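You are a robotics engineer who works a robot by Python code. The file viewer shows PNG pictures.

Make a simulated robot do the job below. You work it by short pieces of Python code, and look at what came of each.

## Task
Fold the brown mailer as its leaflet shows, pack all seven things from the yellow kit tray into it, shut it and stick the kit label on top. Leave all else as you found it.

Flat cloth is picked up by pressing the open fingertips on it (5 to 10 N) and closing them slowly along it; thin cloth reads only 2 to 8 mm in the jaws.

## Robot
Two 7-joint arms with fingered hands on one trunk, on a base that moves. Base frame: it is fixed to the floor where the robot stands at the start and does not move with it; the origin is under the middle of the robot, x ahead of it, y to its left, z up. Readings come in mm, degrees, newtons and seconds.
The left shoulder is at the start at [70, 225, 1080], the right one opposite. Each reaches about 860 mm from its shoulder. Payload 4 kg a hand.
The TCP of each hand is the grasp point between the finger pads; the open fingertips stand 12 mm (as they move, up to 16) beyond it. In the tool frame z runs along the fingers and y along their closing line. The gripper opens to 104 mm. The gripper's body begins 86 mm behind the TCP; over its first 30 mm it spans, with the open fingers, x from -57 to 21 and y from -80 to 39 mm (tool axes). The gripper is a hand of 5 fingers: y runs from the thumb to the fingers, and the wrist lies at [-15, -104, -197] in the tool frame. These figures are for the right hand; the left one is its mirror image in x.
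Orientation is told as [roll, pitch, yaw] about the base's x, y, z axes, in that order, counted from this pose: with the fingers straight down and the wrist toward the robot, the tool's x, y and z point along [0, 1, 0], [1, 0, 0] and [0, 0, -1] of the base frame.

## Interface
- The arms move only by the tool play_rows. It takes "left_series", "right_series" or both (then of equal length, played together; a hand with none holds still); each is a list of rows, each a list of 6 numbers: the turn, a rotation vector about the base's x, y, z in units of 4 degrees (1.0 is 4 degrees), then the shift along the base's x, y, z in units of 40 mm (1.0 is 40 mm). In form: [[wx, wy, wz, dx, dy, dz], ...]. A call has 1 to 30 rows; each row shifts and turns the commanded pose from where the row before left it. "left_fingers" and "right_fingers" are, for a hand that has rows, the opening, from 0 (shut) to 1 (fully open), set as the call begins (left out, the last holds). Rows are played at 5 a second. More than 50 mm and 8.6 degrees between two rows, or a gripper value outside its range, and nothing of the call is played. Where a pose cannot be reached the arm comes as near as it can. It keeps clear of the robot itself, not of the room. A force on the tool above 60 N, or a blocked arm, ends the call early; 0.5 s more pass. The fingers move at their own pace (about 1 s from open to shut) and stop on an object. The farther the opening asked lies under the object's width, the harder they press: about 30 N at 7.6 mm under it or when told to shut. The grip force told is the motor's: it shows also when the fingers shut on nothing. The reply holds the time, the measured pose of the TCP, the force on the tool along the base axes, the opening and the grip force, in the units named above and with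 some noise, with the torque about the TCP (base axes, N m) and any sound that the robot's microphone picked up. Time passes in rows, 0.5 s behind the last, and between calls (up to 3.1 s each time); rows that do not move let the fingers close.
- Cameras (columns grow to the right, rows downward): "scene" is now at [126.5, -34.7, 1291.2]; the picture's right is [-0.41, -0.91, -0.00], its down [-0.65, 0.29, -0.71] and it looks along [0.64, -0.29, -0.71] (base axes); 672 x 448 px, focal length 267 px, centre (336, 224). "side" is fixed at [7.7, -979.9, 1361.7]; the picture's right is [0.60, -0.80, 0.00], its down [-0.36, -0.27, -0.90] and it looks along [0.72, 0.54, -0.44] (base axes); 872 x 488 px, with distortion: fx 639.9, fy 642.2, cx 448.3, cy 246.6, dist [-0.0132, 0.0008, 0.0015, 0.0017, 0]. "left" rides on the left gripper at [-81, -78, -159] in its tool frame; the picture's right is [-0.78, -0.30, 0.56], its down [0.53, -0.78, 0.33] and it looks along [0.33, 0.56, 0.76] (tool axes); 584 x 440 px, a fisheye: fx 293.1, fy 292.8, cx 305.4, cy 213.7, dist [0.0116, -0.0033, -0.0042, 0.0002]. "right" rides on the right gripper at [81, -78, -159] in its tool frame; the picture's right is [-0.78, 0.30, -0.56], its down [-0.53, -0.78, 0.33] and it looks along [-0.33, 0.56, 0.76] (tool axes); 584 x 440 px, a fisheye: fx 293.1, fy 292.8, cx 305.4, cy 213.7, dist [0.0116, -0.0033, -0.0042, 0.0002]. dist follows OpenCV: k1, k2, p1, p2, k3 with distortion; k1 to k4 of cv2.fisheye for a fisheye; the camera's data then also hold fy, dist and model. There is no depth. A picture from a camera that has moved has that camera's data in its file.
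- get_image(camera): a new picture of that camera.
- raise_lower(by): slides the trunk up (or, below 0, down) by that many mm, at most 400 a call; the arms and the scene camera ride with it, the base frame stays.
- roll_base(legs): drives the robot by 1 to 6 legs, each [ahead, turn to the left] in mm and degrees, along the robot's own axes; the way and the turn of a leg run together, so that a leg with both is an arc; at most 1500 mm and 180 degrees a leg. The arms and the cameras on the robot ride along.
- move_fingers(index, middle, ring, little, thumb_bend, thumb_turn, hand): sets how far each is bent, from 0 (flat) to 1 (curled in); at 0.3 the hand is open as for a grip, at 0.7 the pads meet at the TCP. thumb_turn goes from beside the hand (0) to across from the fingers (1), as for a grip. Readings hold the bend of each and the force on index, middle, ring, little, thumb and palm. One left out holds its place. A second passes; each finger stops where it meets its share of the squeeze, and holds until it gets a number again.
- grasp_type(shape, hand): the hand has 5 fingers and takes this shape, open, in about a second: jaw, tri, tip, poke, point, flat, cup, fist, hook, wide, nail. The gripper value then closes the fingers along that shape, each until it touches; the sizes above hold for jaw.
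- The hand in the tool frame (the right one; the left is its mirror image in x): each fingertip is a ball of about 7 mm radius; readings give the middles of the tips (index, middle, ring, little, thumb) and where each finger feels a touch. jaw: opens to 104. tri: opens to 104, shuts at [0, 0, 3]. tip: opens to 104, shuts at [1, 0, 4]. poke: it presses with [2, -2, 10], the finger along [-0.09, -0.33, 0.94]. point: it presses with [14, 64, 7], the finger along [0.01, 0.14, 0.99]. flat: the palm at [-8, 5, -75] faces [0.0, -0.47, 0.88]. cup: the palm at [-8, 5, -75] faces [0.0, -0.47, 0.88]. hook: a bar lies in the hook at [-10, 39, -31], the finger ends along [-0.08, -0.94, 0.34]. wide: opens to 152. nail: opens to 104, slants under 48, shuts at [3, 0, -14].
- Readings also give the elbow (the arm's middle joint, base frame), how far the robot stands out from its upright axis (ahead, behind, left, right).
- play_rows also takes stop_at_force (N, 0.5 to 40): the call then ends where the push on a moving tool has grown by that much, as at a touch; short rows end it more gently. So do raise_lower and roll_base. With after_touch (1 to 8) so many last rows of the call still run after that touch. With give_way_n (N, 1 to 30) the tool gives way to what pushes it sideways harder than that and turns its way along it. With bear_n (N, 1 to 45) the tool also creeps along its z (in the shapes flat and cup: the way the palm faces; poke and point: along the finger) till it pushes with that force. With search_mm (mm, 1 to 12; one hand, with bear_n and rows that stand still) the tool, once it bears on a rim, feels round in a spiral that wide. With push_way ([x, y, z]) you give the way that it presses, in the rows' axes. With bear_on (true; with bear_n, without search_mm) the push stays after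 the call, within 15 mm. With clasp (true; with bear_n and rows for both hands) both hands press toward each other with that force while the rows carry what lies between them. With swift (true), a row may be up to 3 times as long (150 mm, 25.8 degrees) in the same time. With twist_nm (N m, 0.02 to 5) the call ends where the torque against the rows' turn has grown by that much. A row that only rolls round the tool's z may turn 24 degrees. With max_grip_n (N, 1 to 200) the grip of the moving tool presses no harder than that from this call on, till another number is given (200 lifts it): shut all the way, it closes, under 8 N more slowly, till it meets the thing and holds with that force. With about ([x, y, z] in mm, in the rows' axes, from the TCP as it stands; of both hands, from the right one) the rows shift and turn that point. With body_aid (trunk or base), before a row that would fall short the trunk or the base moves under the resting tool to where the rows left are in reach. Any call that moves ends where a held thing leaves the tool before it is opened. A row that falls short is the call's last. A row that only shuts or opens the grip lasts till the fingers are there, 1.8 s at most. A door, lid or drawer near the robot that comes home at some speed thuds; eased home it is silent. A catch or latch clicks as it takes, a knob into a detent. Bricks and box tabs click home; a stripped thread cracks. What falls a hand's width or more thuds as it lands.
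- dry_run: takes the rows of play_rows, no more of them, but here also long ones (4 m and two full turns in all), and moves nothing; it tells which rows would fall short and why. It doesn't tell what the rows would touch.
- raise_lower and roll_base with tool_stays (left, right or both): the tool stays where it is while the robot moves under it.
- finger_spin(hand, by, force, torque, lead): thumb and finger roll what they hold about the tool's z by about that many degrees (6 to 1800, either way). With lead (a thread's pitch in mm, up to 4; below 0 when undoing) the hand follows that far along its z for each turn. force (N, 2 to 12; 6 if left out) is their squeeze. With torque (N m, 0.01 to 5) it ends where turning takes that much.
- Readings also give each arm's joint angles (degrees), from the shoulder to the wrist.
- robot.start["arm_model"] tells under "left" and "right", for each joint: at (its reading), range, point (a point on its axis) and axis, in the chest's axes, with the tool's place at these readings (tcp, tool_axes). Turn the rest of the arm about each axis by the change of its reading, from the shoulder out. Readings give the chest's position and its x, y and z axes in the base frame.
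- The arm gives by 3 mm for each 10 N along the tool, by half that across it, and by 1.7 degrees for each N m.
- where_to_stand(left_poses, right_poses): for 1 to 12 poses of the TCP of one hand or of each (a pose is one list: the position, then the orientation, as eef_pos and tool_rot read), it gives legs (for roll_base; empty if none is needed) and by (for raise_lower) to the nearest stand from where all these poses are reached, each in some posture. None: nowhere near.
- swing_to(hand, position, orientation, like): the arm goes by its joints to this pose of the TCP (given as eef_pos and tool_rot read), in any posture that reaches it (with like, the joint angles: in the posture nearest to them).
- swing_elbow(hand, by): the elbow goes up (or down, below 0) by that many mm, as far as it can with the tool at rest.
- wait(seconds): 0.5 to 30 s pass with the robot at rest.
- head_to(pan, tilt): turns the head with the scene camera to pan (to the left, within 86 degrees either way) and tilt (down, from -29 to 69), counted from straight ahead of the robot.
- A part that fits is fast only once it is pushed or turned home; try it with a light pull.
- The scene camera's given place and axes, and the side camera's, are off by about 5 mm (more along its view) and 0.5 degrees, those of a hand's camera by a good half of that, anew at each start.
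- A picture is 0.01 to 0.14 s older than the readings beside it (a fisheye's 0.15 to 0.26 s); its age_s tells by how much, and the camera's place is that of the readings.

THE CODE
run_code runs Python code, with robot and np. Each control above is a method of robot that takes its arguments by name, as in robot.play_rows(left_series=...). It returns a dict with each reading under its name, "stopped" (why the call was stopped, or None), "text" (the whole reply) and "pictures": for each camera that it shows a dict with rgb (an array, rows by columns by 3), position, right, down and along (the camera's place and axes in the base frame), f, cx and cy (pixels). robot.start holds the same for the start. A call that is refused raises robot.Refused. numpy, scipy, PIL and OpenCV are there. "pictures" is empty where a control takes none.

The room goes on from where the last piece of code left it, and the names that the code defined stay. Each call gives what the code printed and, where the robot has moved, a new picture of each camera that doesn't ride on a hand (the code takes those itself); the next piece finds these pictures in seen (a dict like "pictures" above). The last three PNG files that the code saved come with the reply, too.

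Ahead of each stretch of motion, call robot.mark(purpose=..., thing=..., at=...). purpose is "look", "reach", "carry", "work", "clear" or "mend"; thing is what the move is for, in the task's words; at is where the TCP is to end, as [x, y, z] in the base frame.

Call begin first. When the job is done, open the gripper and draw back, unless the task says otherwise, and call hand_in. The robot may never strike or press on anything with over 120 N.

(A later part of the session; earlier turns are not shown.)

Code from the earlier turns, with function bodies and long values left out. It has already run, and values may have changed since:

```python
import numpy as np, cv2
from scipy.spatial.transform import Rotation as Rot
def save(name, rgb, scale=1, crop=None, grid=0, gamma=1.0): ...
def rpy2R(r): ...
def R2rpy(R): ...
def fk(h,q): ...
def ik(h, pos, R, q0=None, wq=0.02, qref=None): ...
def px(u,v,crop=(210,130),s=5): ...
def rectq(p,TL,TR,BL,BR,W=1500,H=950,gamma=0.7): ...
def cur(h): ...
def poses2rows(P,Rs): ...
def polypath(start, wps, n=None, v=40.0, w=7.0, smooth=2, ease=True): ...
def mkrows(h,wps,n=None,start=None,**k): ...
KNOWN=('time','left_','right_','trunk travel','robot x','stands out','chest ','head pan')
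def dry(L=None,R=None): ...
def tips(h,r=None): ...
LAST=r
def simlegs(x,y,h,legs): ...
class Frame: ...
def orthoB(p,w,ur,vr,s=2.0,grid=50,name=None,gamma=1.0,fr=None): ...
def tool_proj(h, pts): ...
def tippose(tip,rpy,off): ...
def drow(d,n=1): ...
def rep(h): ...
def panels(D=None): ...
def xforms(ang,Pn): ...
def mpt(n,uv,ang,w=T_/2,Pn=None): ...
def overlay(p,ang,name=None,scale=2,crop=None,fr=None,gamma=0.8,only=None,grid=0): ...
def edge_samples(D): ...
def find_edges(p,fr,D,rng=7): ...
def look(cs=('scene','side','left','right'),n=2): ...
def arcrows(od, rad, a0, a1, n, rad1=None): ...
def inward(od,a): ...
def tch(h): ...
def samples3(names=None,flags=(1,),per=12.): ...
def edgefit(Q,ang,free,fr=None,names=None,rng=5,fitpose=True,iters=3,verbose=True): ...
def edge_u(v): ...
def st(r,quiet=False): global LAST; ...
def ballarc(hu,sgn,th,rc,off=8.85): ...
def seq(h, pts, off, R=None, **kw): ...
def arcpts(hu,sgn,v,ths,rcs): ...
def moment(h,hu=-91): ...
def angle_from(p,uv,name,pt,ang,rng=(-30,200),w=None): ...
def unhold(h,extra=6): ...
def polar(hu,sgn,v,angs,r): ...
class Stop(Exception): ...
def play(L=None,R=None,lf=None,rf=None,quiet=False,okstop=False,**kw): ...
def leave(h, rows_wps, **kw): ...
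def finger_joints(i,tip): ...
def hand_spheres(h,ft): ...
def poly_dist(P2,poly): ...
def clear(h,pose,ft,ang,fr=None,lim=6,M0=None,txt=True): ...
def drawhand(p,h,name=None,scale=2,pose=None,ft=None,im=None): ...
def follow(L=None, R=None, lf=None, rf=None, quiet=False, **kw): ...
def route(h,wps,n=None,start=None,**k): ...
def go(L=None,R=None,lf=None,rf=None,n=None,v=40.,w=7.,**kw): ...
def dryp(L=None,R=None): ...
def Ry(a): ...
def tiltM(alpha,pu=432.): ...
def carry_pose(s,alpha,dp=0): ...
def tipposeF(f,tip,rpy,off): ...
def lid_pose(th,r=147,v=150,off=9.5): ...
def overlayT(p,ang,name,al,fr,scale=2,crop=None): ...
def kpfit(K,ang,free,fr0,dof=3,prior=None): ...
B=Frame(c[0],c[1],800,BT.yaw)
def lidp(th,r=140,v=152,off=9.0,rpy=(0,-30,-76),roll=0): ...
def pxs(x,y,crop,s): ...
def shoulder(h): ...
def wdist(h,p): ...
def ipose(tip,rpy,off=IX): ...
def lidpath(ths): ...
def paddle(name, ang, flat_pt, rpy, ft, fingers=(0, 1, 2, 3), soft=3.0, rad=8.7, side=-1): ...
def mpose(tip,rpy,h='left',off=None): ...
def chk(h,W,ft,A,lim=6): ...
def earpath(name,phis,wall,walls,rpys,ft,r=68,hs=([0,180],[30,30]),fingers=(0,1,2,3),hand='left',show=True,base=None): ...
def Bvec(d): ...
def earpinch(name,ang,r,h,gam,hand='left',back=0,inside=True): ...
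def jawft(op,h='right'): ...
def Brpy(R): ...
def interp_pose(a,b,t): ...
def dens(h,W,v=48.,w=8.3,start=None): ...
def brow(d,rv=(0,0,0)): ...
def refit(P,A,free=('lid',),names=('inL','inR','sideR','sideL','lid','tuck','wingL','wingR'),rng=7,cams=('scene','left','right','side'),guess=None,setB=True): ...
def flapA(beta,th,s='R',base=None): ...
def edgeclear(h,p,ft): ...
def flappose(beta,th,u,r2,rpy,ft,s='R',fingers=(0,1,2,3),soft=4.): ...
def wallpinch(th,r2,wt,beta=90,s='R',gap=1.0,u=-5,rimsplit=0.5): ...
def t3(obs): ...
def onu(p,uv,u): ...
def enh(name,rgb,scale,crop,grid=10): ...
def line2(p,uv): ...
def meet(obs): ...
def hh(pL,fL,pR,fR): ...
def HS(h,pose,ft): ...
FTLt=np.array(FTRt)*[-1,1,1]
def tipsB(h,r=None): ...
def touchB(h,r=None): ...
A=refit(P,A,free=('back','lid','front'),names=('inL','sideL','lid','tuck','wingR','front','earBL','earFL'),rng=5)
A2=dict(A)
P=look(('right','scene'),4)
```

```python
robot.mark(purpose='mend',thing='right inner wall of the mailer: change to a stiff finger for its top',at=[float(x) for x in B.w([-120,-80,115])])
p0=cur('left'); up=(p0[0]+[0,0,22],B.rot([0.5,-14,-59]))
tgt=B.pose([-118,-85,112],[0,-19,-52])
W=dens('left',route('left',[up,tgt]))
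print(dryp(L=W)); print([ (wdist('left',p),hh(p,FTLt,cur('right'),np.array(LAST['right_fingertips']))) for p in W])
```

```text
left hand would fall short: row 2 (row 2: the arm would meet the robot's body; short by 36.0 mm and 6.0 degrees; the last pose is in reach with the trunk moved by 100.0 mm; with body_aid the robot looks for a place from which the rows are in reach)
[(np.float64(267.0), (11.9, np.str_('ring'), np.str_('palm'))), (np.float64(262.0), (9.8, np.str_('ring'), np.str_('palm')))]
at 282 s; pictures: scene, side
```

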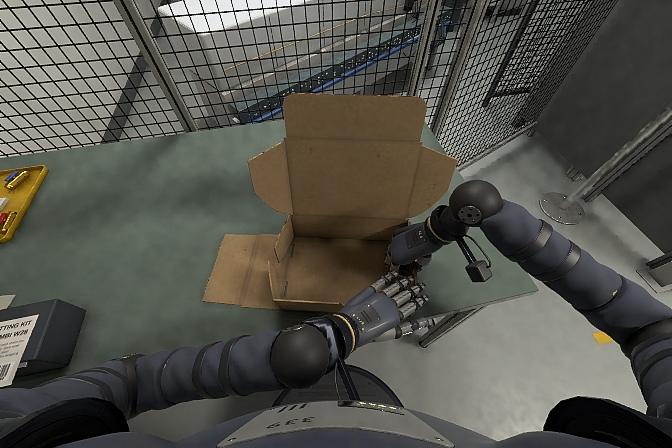

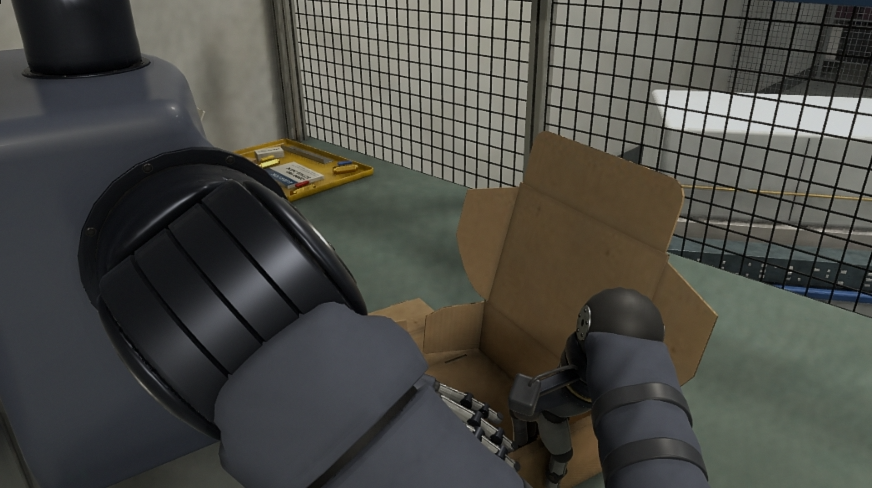

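```python
robot.mark(purpose='mend',thing='right inner wall of the mailer: set the fingertip on the inner edge of its top',at=[float(x) for x in mpose((-62,-122,106),(0,12,-62))[0]])
tgt=mpose((-62,-122,106),(0,12,-62))
W=dens('left',route('left',[mpose((-61,-133,104),(0.5,-10,-59.5)),tgt]))
print(dryp(L=W)); print([ (wdist('left',p),hh(p,FTLt,cur('right'),np.array(LAST['right_fingertips']))) for p in W])
if 'every row' in dryp(L=W):
    r=follow(L=W); print(tipsB('left')[:3],touchB('left')[:3]); print(tipsB('right'),touchB('right'))
    P=look(n=4); save('right.png',P['right']['rgb'],4,crop=(120,100,400,330),gamma=0.75); save('left.png',P['left']['rgb'],2,gamma=0.7)
```

```text
every row is in reach
[(np.float64(274.0), (13.6, np.str_('little'), np.str_('palm'))), (np.float64(266.0), (16.3, np.str_('little'), np.str_('palm'))), (np.float64(269.0), (16.5, np.str_('little'), np.str_('palm'))), (np.float64(275.0), (16.4, np.str_('ring'), np.str_('palm'))), (np.float64(285.0), (16.3, np.str_('ring'), np.str_('palm'))), (np.float64(291.0), (16.5, np.str_('ring'), np.str_('palm')))]
t 284.7
   L [-122.2, -28.1, 106.5] [0.1, 14.2, -61.2] F [0.1, -0.3, 0.0] open 0.1 ff [0.0, 0.0, 0.0, 0.1, 0.0, 0.0]
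   R [-0.7, -140.1, 32.3] [-1.1, 14.5, 87.3] F [-0.0, 2.3, 4.7] open 12.2 ff [18.2, 4.7, 0.6, 0.1, 22.1, 0.1]
[[-85.6, -117.7, 103.5], [-63.5, -114.1, 95.7], [-45.0, -100.3, 106.3]] []
[[-4.8, -121.2, 24.8], [10.2, -125.6, 26.7], [27.8, -130.1, 31.3], [42.1, -124.2, 41.7], [-3.3, -141.5, 31.4]] [[-6.0, -126.9, 24.6], [9.2, -129.9, 24.3], [25.1, -135.4, 30.4], None, [-0.7, -137.4, 31.5]]
at 285 s; pictures: scene, side, right.png, left.png
```

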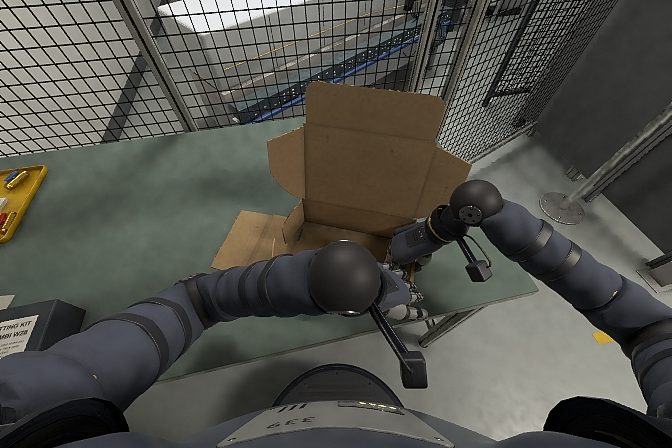

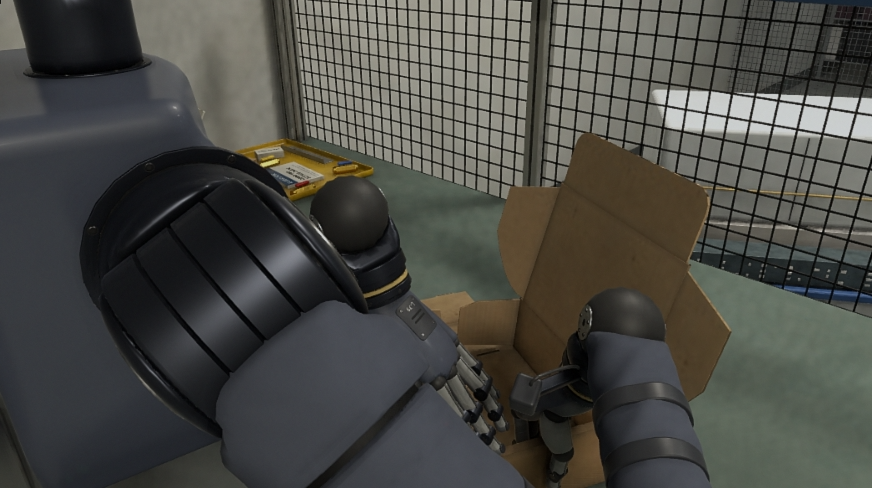

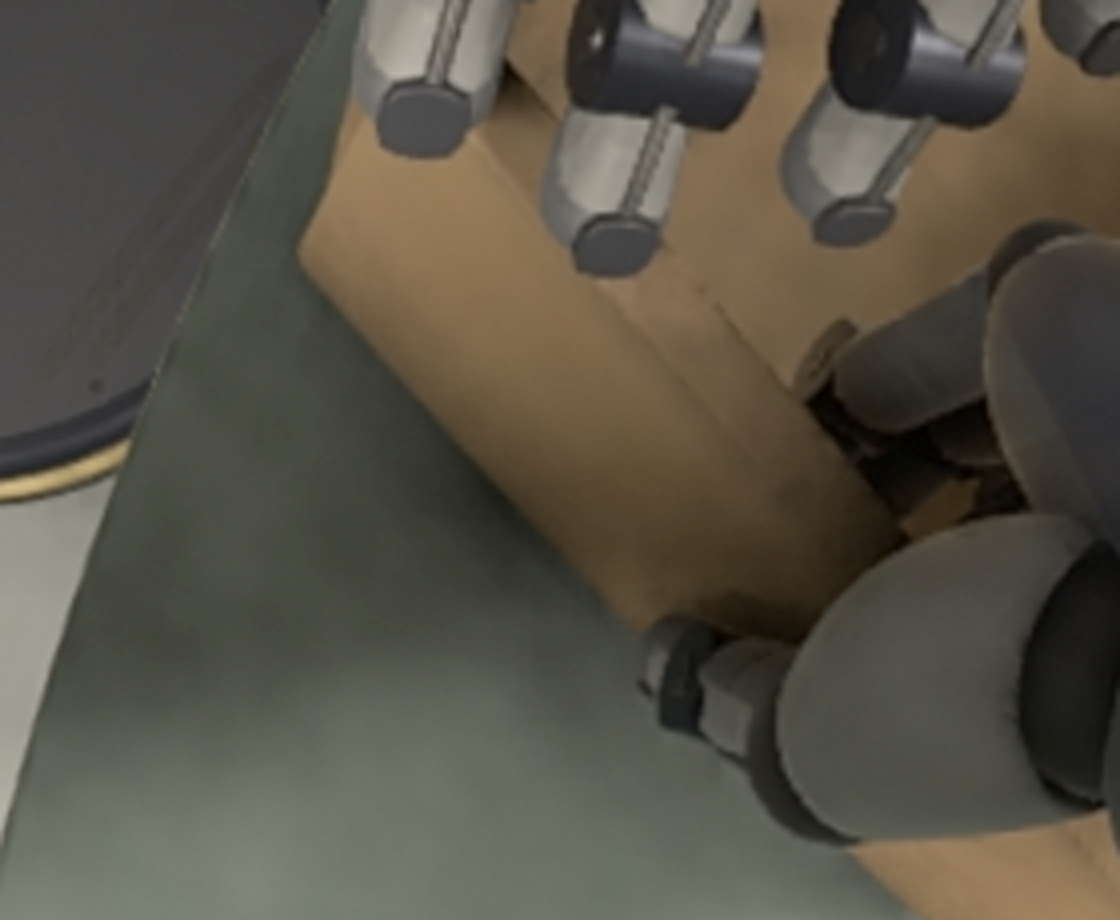

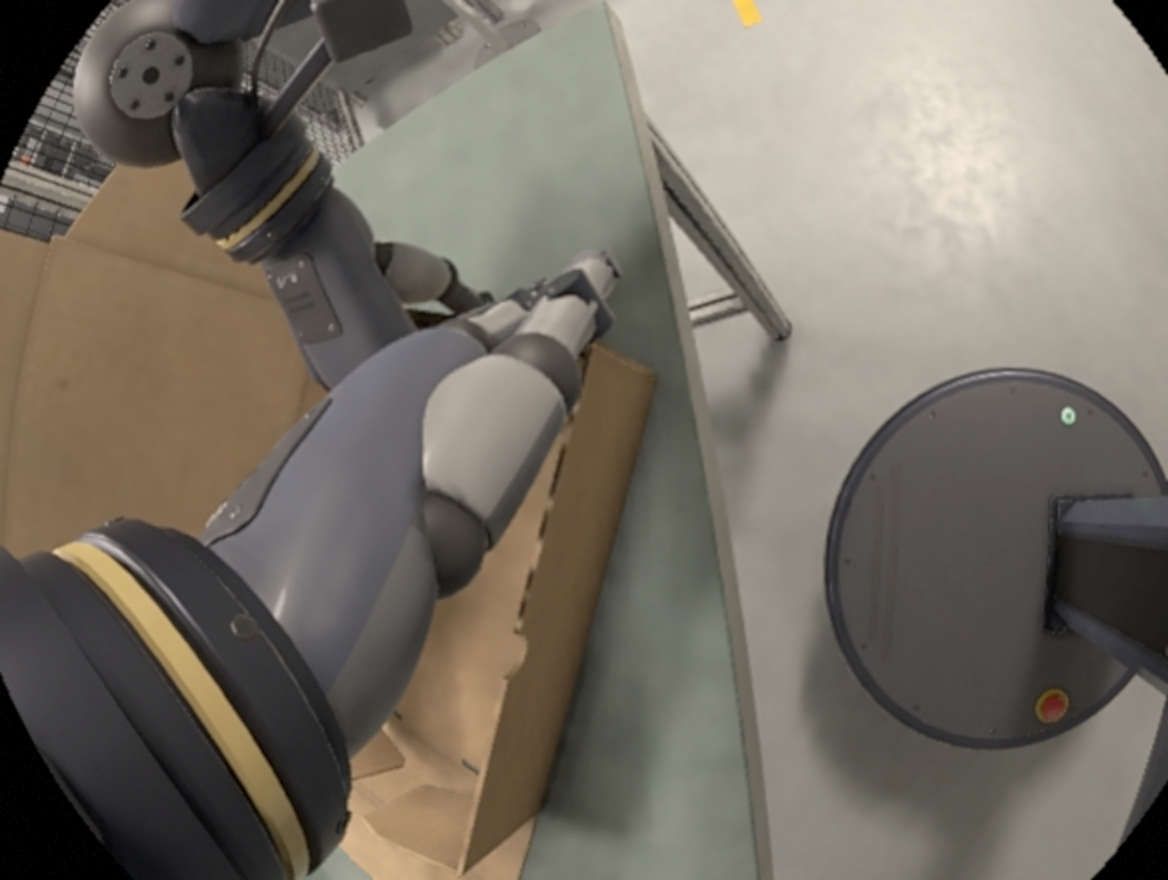

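```python
def fit_about(P,A,pivot,yaws,names=('inL','sideL','lid','tuck','wingR','front'),free=('back','lid','front')):
    best=None
    for yw in yaws:
        R=Rot.from_euler('z',yw,degrees=True).as_matrix(); o=B.w(pivot)-R@np.array(pivot,float)
        fr=Frame(o[0],o[1],800,yw); AA=dict(A)
        try:
            for rg in (8,4): fr,AA=edgefit(P,AA,list(free),fr=fr,names=list(names),rng=rg,iters=3,verbose=(rg==4))
        except Exception as e: print(e)
fit_about({k:P[k] for k in ('scene','left','right','side')},A,(-2,-135,0),(-28,-31,-34))
```

```text
pose [ 557.8 -641.3  -32.5] {'back': np.float64(75.9), 'lid': np.float64(0.1), 'front': np.float64(82.5)} n [19, 1, 1, 20] rms 0.54
pose [ 557.8 -641.3  -32.5] {'back': np.float64(75.9), 'lid': np.float64(0.1), 'front': np.float64(82.5)} n [19, 1, 1, 20] rms 0.54
pose [ 557.8 -641.3  -32.5] {'back': np.float64(75.9), 'lid': np.float64(0.1), 'front': np.float64(82.5)} n [19, 1, 1, 20] rms 0.54
at 285 s; pictures: none, as the robot has not moved
```

```python
B.set(557.8,-641.3,800,-32.5)
A.update(back=82.7,lid=-8.5,sideR=90,rimR=90,inR=90)
A=refit(P,A,free=('front',),names=('inL','sideL','lid','tuck','wingR','front','earBL','earFL'),rng=4)
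st(LAST); print(tipsB('left')); print(tipsB('right'),touchB('right'))
overlay(P['right'],A,'b.png',4,(120,100,400,330),only=['sideR','rimR','front'])
overlay(P['scene'],A,'a.png',4,(190,60,500,320))
overlay(P['left'],A,'c.png',2,None,only=['sideR','front','base'])
```

```text
pose [ 559.1 -644.3  -31.9] {'front': np.float64(82.6)} n [23, 1, 7, 24] rms 0.79
pose [ 559.1 -644.3  -31.9] {'front': np.float64(82.6)} n [23, 1, 7, 24] rms 0.79
t 284.7
   L [-147.1, -70.8, 106.5] [0.1, 14.2, -44.6] F [0.2, -0.3, 0.0] open 0.1 ff [0.0, 0.0, 0.0, 0.1, 0.0, 0.0]
   R [1.4, -143.3, 32.3] [-1.1, 14.5, 103.9] F [-0.7, 2.2, 4.7] open 12.2 ff [18.2, 4.7, 0.6, 0.1, 22.1, 0.1]
[[-86.3, -146.2, 103.5], [-66.2, -136.4, 95.7], [-52.4, -117.8, 106.3], [-49.2, -89.9, 123.8], [-127.6, -145.6, 137.9]]
[[-7.9, -126.4, 24.8], [7.7, -126.3, 26.7], [25.8, -125.6, 31.3], [37.9, -115.9, 41.7], [-0.7, -145.4, 31.4]] [[-7.5, -132.2, 24.6], [7.9, -130.7, 24.3], [24.8, -131.4, 30.4], None, [0.6, -140.7, 31.5]]
at 285 s; pictures: b.png, a.png, c.png
```

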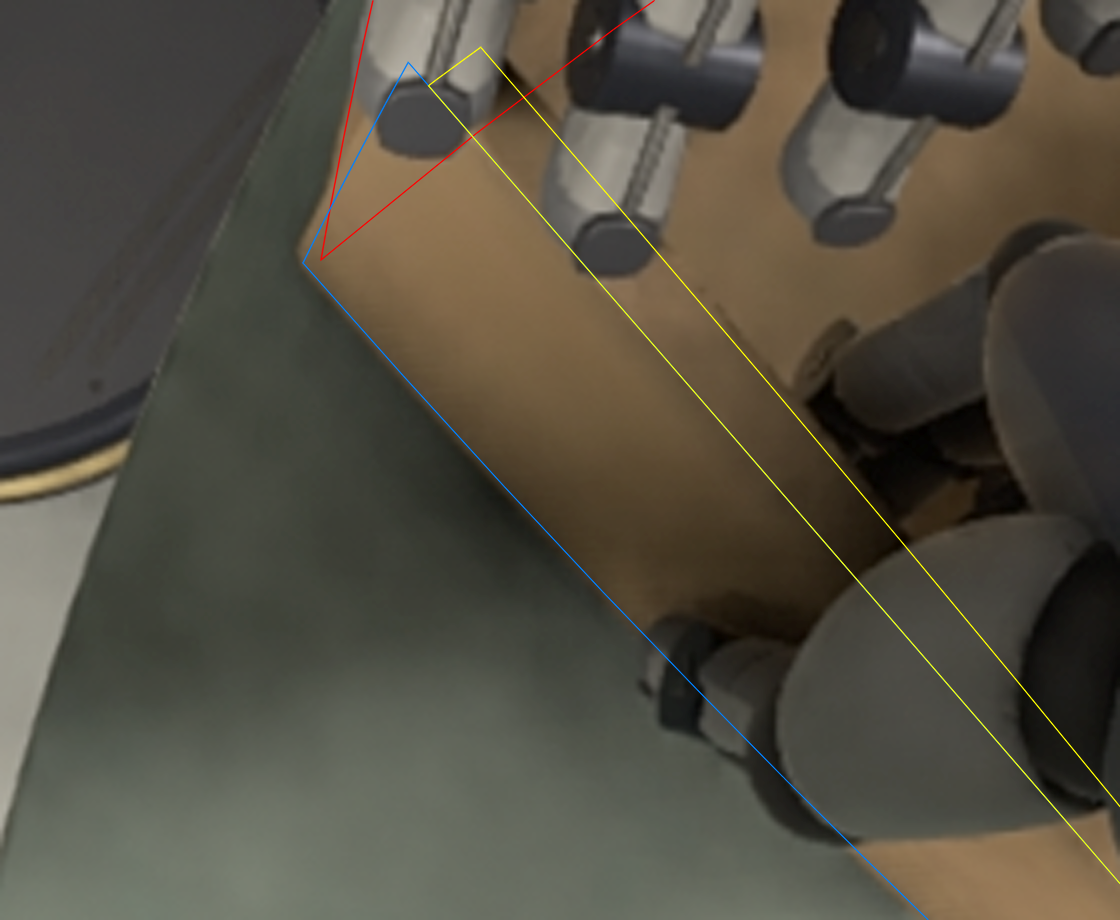

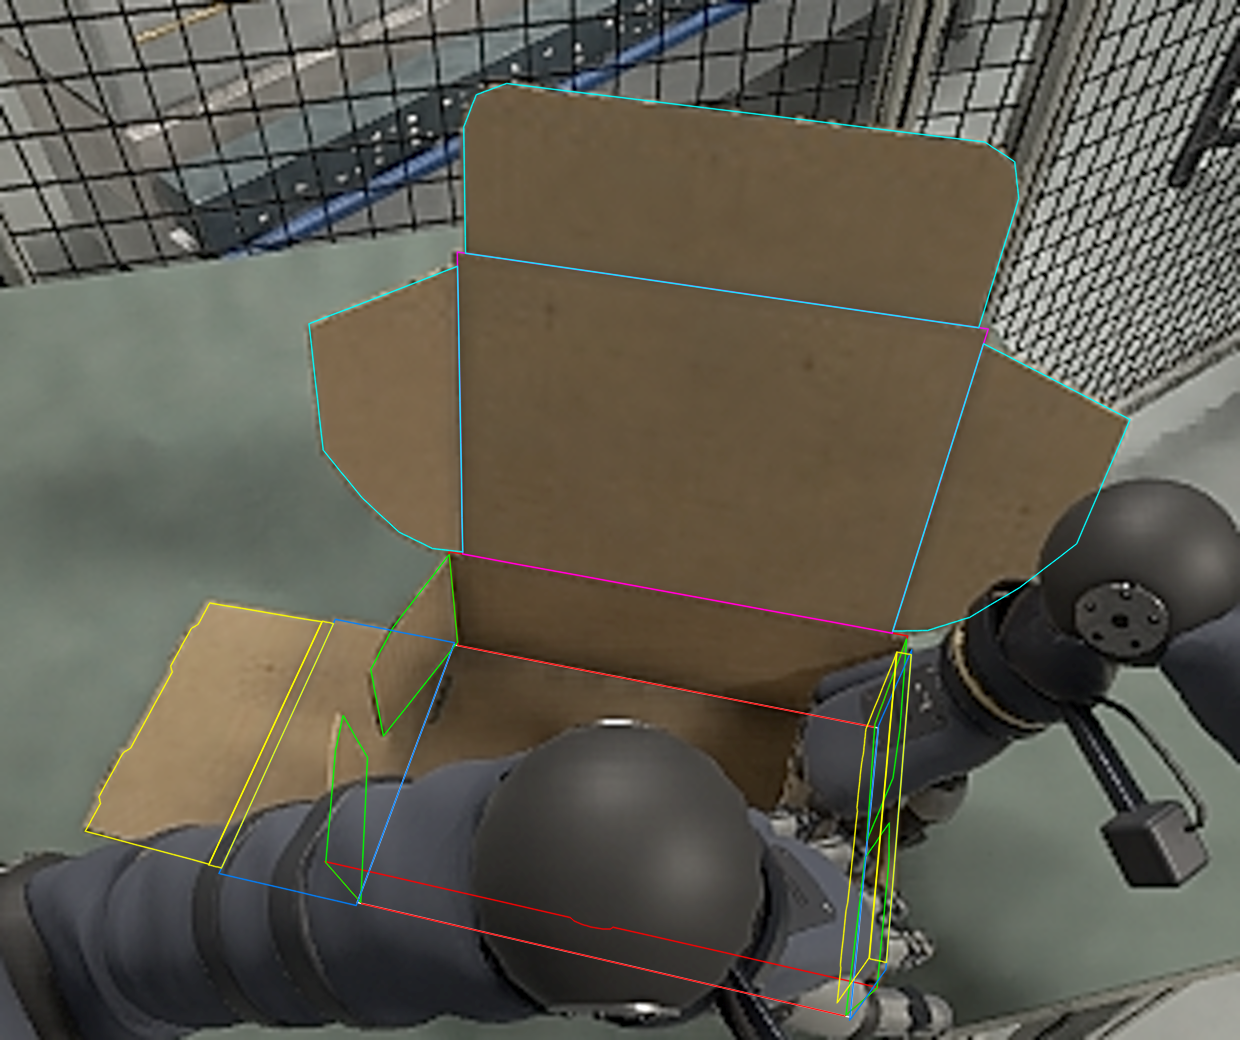

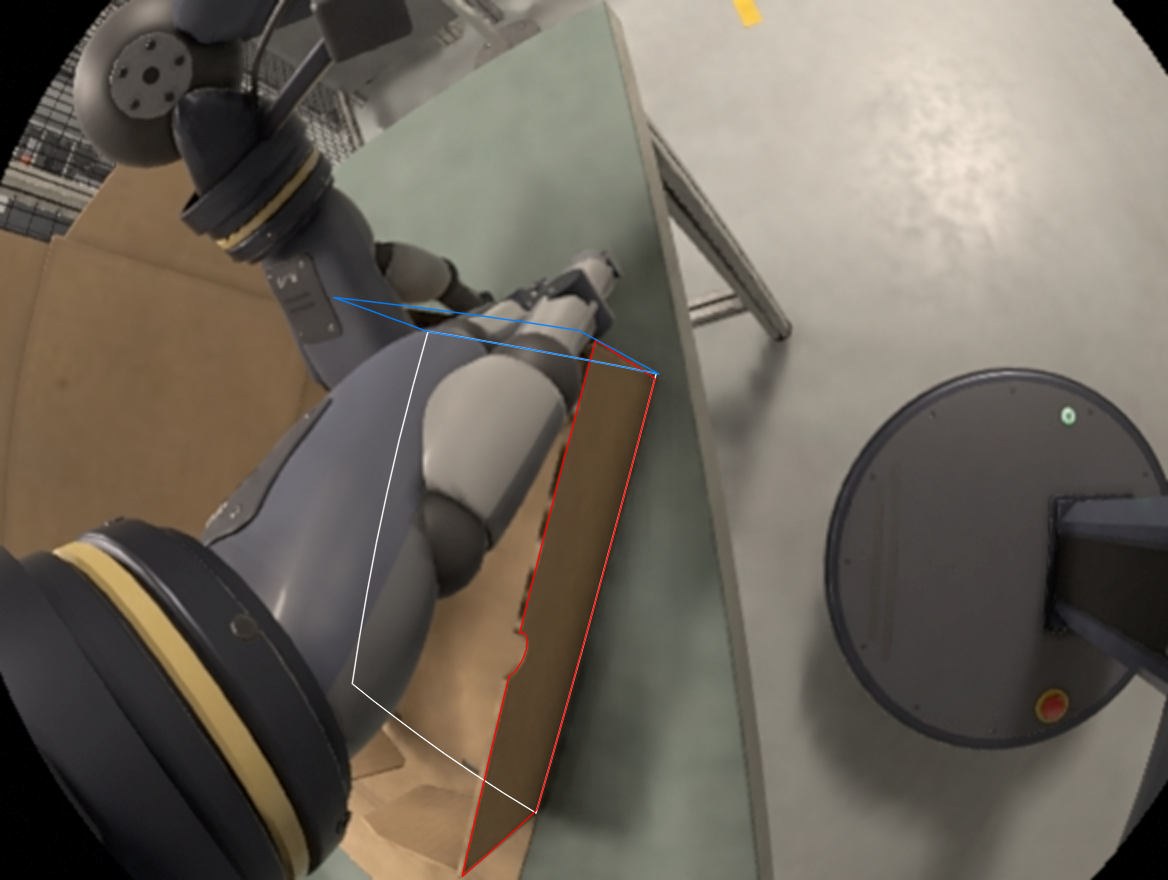

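```python
robot.mark(purpose='work',thing='right inner wall of the mailer: press its top down till the tabs click',at=[float(x) for x in B.w([-143,-66,95])])
r=st(robot.play_rows(left_series=[brow((3,4.6,0))]+[brow((0,0,-1.5))]*8,stop_at_force=2.0)); print(tipsB('left')[:2],touchB('left')[:2])
r=st(robot.play_rows(left_series=[brow((0,0,-3))]*5+[[0]*6]*2)); print(tipsB('left')[:2],touchB('left')[:2])
r=st(robot.play_rows(right_series=[brow((0,0,-0.4))]*4,right_fingers=0.0,max_grip_n=6)); print(tipsB('left')[:2],touchB('left')[:2]); print(touchB('right'))
```

```text
t 286.0
   L [-143.9, -68.4, 104.4] [0.1, 14.2, -44.6] F [-0.3, -0.1, 0.5] open 0.1 ff [0.1, 0.3, 0.0, 0.1, 0.0, 0.0]
   R [1.5, -143.5, 32.4] [-1.2, 14.3, 103.7] F [0.7, -0.3, 0.5] open 12.1 ff [16.6, 4.5, 0.8, 0.1, 22.5, 0.0]
   >> stopped in row 4 (left hand): the force on the tool changed by as much as was asked; the commanded pose now lies on the row's line, as far along as the tool got
[[-83.1, -143.7, 101.4], [-60.9, -135.0, 95.3]] []
t 287.9
   L [-141.8, -68.3, 90.3] [0.0, 13.6, -44.8] F [-1.1, 0.1, 2.2] open 0.1 ff [0.6, 1.5, 0.0, 0.0, 0.0, 0.1]
   R [1.3, -143.6, 32.4] [-1.3, 14.2, 103.7] F [-0.1, 0.1, 0.2] open 12.1 ff [17.3, 5.3, 0.4, 0.0, 23.2, 0.0]
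[[-80.6, -144.0, 90.1], [-53.9, -142.1, 91.3]] [[-81.0, -140.4, 85.5], [-53.6, -137.5, 86.8]]
t 289.2
   L [-142.3, -70.0, 90.9] [0.0, 13.2, -44.9] F [-0.7, -2.7, 4.8] open 0.1 ff [0.1, 5.3, 0.1, 0.0, 0.0, 0.1]
   R [1.8, -143.2, 32.3] [-1.3, 14.3, 103.8] F [0.6, 2.5, 4.1] open 13.1 ff [6.1, 0.1, 0.0, 0.1, 3.9, 0.1]
[[-81.8, -145.8, 89.8], [-54.9, -141.8, 89.0]] [None, [-56.3, -138.2, 86.1]]
[[-7.8, -131.7, 23.8], None, None, None, [1.9, -140.7, 31.1]]
at 289 s; pictures: scene, side
```

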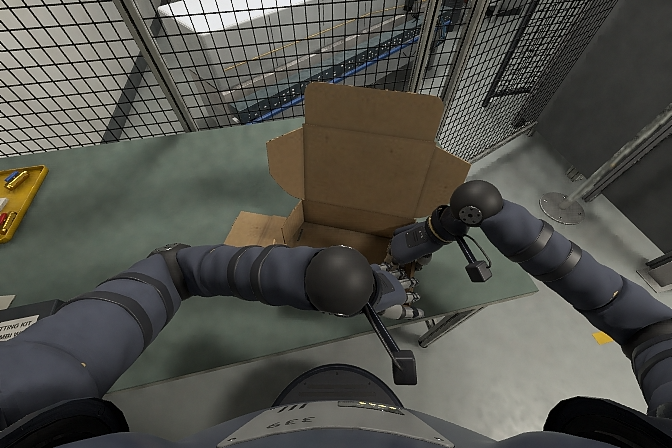

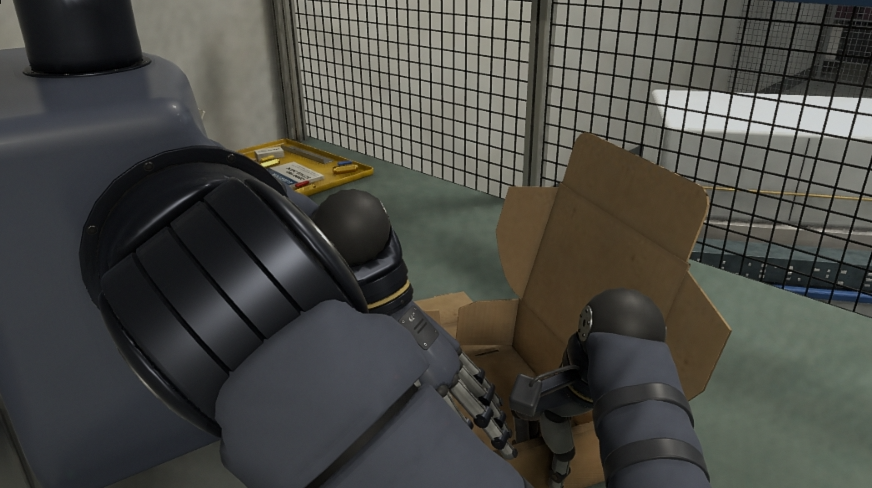

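```python
print(LAST['left_fingertips'],LAST['left_bend'],LAST['left_touch'])
P=look(n=4)
overlay(P['right'],A,'b.png',4,(120,100,400,330),only=['sideR','rimR','front'])
save('side.png',P['side']['rgb'],5,crop=(400,330,640,488),gamma=0.65)
```

```text
[[-11.0, 94.0, -20.9], [10.8, 110.0, -23.8], [33.0, 97.4, -24.4], [55.2, 76.3, -37.1], [-39.5, 56.6, -46.8]] [0.01, 0.0, 0.01, 0.0, 0.7, 0.0] [None, [12.4, 107.2, -20.2], None, None, None]
at 289 s; pictures: b.png, side.png
```

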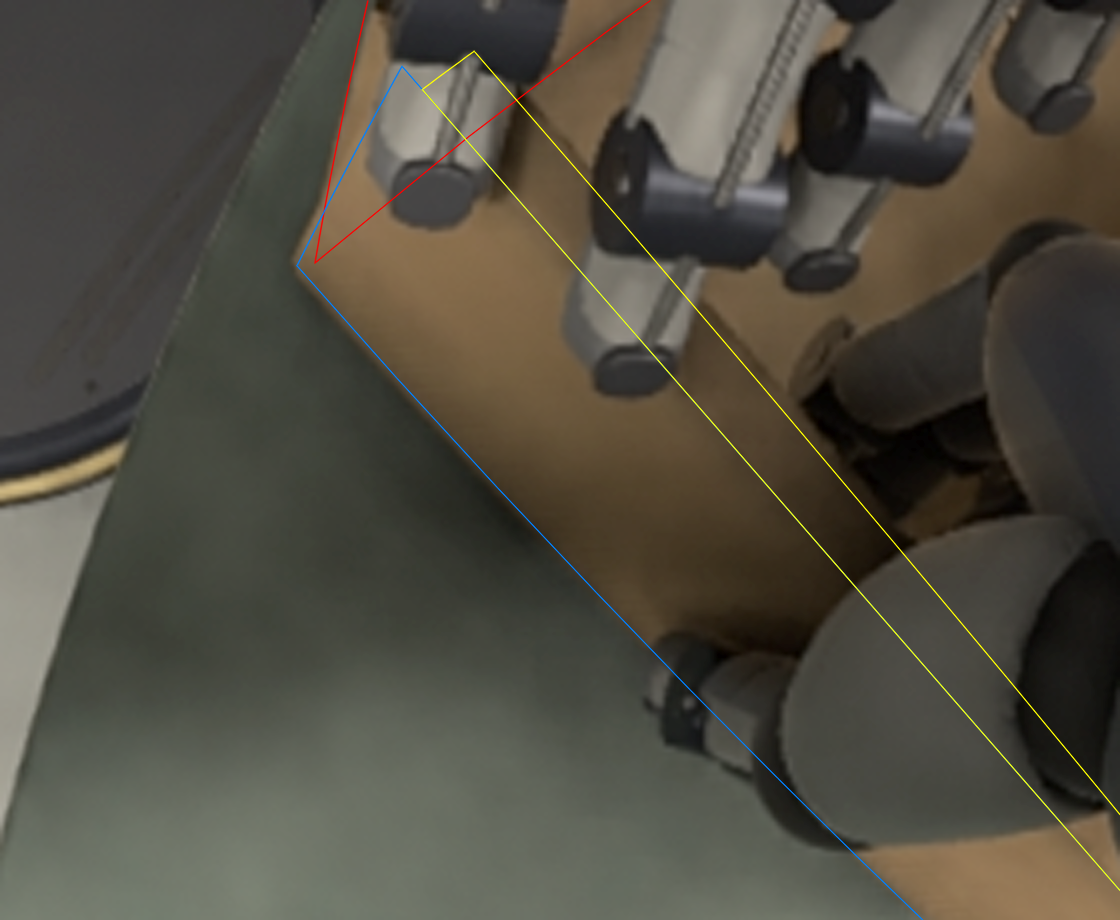

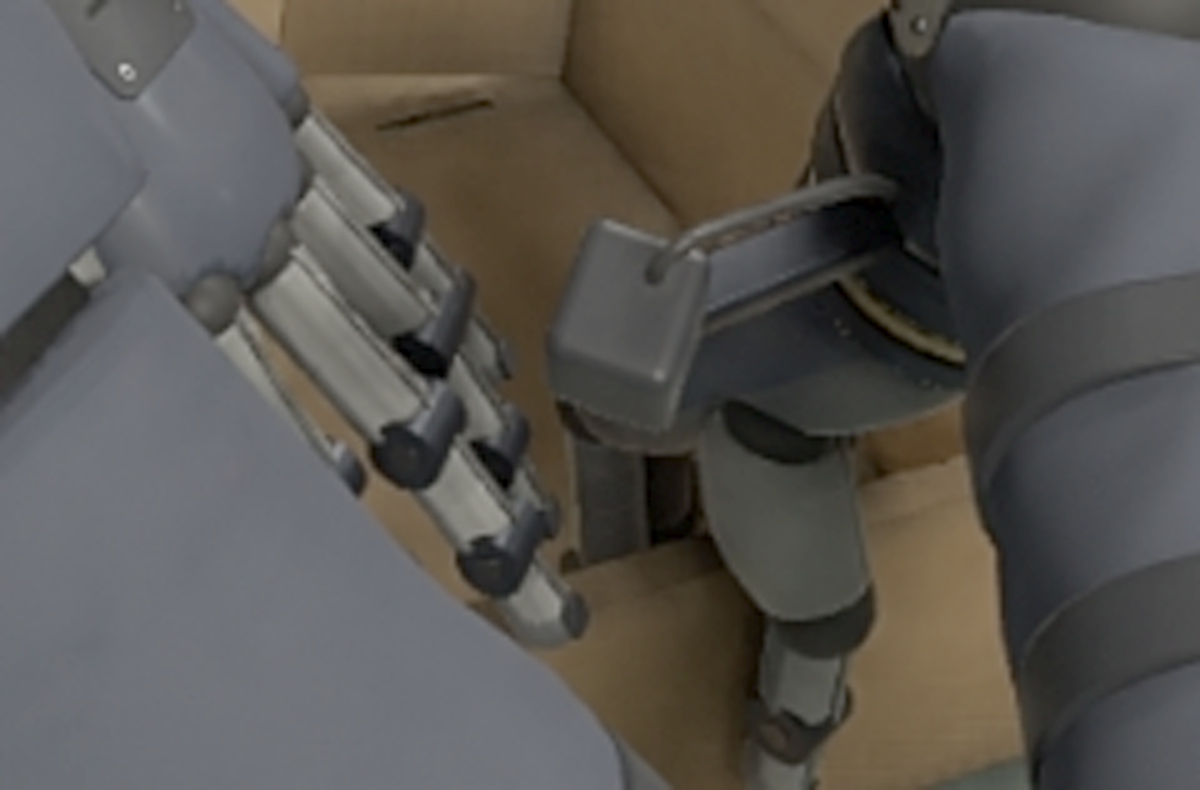

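```python
r=st(robot.play_rows(left_series=[brow((0,0,7)),brow((0,2,6)),brow((-3,8,0))])); print(tipsB('left')[:2],touchB('left')[:2],LAST['left_fingertips'][1])
```

```text
t 290.3
   L [-146.2, -58.4, 101.8] [-0.0, 14.0, -44.6] F [0.6, -0.1, 0.1] open 0.1 ff [0.1, 0.1, 0.0, 0.1, 0.0, 0.0]
   R [2.0, -143.1, 31.0] [-1.2, 14.3, 103.8] F [-0.1, 1.1, 3.4] open 12.6 ff [4.9, 0.1, 0.1, 0.0, 3.4, 0.1]
[[-86.2, -133.8, 100.3], [-66.0, -121.5, 90.5]] [] [11.4, 101.2, -13.6]
at 290 s; pictures: scene, side
```

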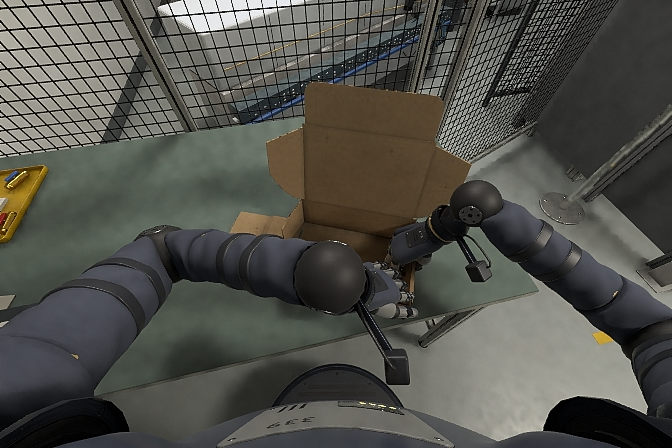

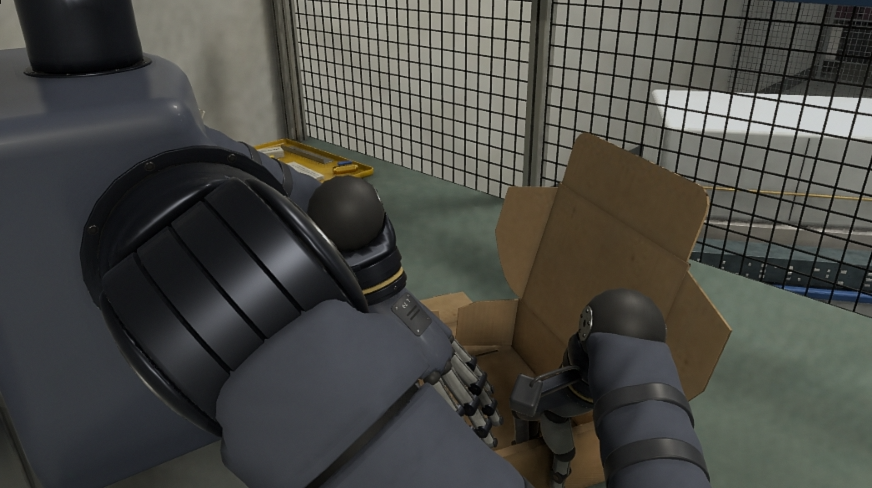

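```python
r=st(robot.play_rows(left_series=[brow((1,-2,8)),brow((3,-8.5,0)),brow((0,0,-4))]+[brow((-1.2,1.2,-2.4))]*4)); print(tipsB('left')[:2],touchB('left')[:2],LAST['left_fingertips'][1])
```

```text
t 292.2
   L [-147.9, -64.2, 97.1] [0.0, 13.8, -44.5] F [1.5, -0.5, 1.3] open 0.1 ff [0.0, 2.0, 0.0, 0.1, 0.0, 0.0]
   R [2.2, -143.3, 30.9] [-1.2, 14.4, 103.8] F [0.7, 1.7, 3.3] open 12.9 ff [4.6, 0.1, 0.0, 0.0, 3.1, 0.0]
[[-87.8, -139.5, 95.9], [-60.7, -134.3, 94.0]] [None, [-61.4, -135.5, 88.3]] [11.1, 108.9, -23.6]
at 292 s; pictures: scene, side
```

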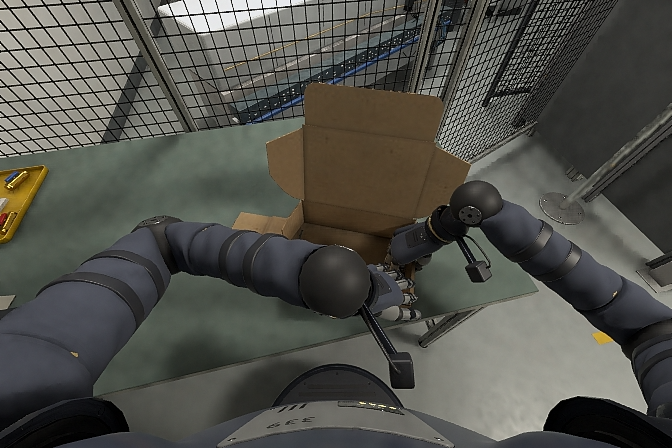

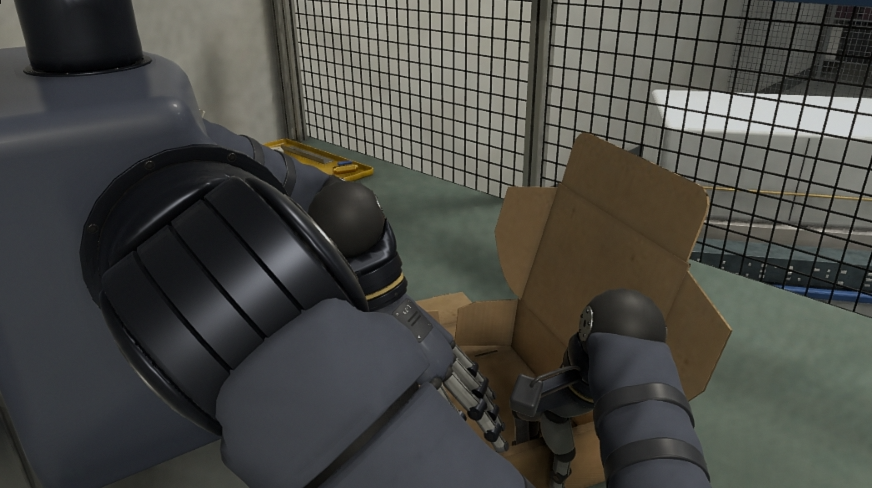

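```python
r=st(robot.play_rows(left_series=[brow((-0.5,0.6,-4))]*5+[[0]*6]*1)); print(tipsB('left')[:2],touchB('left')[:2],LAST['left_fingertips'][1]); print(touchB('right'))
if 'click' not in r['text'] and r['left_contact_force'][2]<26:
    r=st(robot.play_rows(left_series=[brow((-0.4,0.5,-3.5))]*4+[[0]*6]*2)); print(tipsB('left')[:2],touchB('left')[:2],LAST['left_fingertips'][1]); print(touchB('right'))
P=look(('right','scene'),4); overlay(P['right'],A,'b.png',4,(120,100,400,330),only=['sideR','rimR','front'])
```

```text
t 293.9
   L [-148.9, -62.5, 82.7] [0.2, 10.3, -44.7] F [-1.5, -0.6, 17.0] open 96.1 ff [0.0, 15.4, 0.0, 0.1, 0.0, 0.1]
   R [1.7, -143.4, 30.7] [-1.4, 14.4, 103.7] F [2.7, 3.1, 3.6] open 12.0 ff [4.8, 0.0, 0.0, 0.1, 2.9, 0.0]
[[-86.3, -140.5, 92.0], [-59.5, -136.1, 90.0]] [None, [-59.9, -135.4, 86.2]] [10.7, 112.2, -27.8]
[[-9.0, -132.1, 23.5], None, None, None, [2.5, -141.7, 28.9]]
t 295.6
   L [-148.3, -64.9, 76.8] [0.3, 7.2, -45.0] F [0.1, -1.6, 29.4] open 0.0 ff [2.3, 26.6, 0.0, 0.0, 0.0, 0.0]
   R [0.1, -144.2, 30.4] [-1.4, 14.4, 103.7] F [2.8, 1.2, 0.5] open 11.3 ff [4.5, 0.1, 0.0, 0.0, 3.1, 0.0]
[[-87.5, -143.3, 89.5], [-60.1, -137.6, 89.0]] [[-86.8, -140.4, 84.2], [-60.0, -136.4, 86.1]] [11.1, 111.4, -26.3]
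[[-9.7, -132.6, 22.0], None, None, None, [0.7, -141.8, 28.1]]
at 296 s; pictures: scene, side, b.png
```

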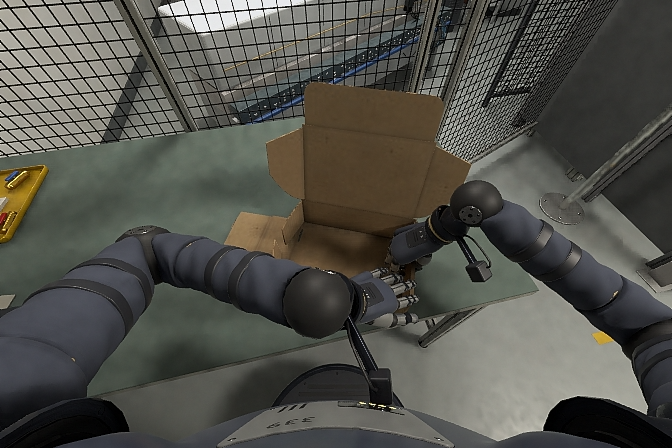

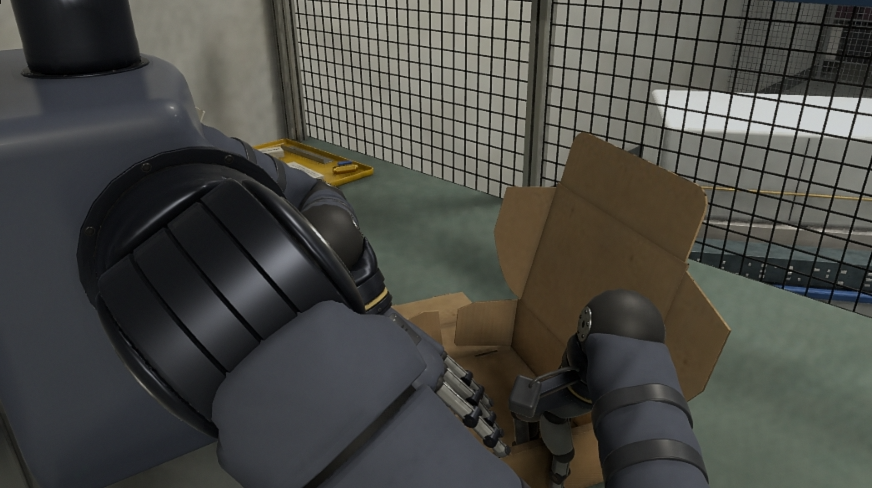

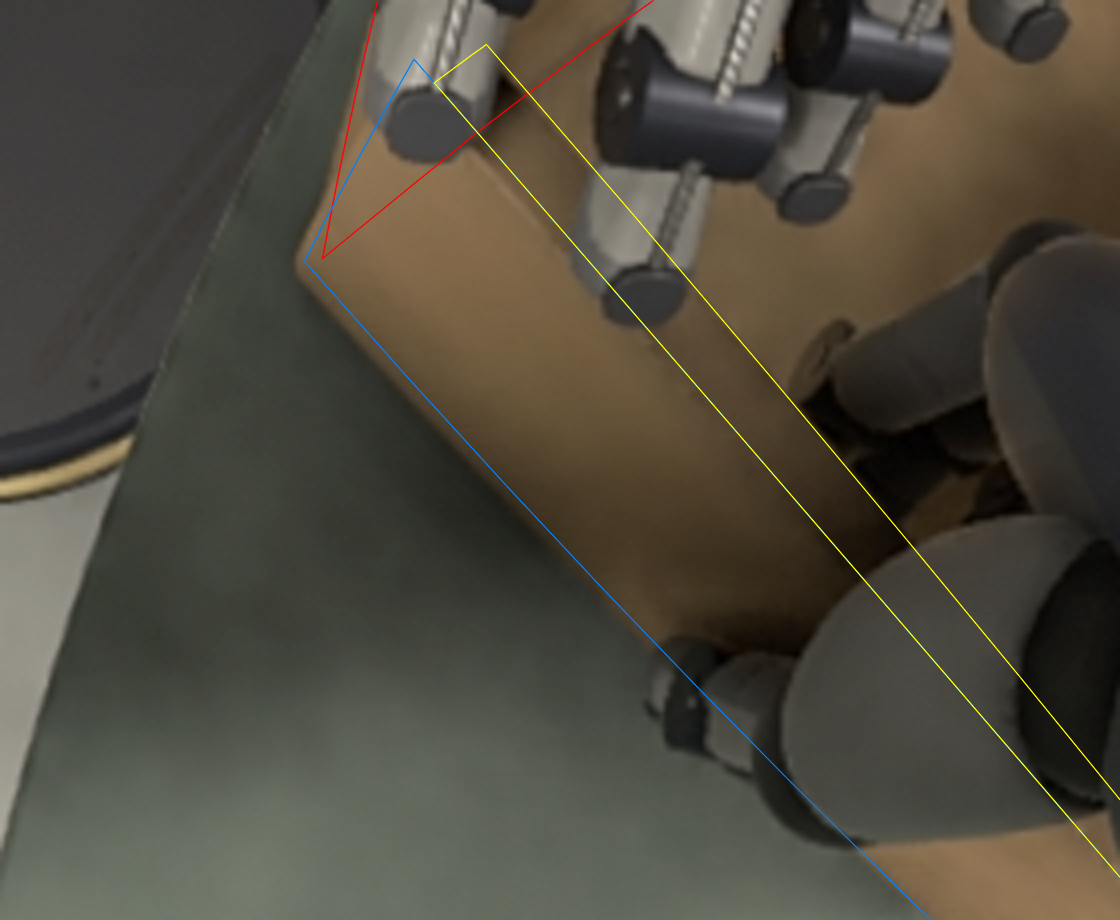

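```python
P=look(n=8)
A=refit(P,A,free=('front','back','lid'),names=('inL','sideL','lid','tuck','wingR','front','earBL','earFL'),rng=4)
print(tipsB('left')[:2],touchB('left')[:2]); print(tipsB('right'),touchB('right'))
overlay(P['right'],A,'b.png',8,(190,90,340,250),only=['sideR','rimR','front'],grid=10)
overlay(P['scene'],A,'a.png',4,(190,60,500,320))
overlay(P['left'],A,'c.png',2,None,only=['sideR','front','base'])
```

```text
pose [ 557.8 -644.1  -31.1] {'front': np.float64(82.8), 'back': np.float64(83.6), 'lid': np.float64(-9.6)} n [21, 12, 25] rms 0.72
pose [ 557.7 -644.1  -31.1] {'front': np.float64(82.8), 'back': np.float64(83.6), 'lid': np.float64(-9.6)} n [22, 12, 25] rms 0.68
[[-88.2, -141.6, 89.5], [-60.7, -136.2, 89.0]] [[-87.4, -138.7, 84.2], [-60.6, -135.1, 86.1]]
[[-10.1, -126.6, 21.6], [6.8, -125.2, 23.3], [24.1, -125.5, 27.7], [35.8, -115.9, 39.1], [0.3, -147.8, 30.1]] [[-10.2, -131.9, 22.0], None, None, None, [0.1, -141.3, 28.1]]
at 296 s; pictures: b.png, a.png, c.png
```

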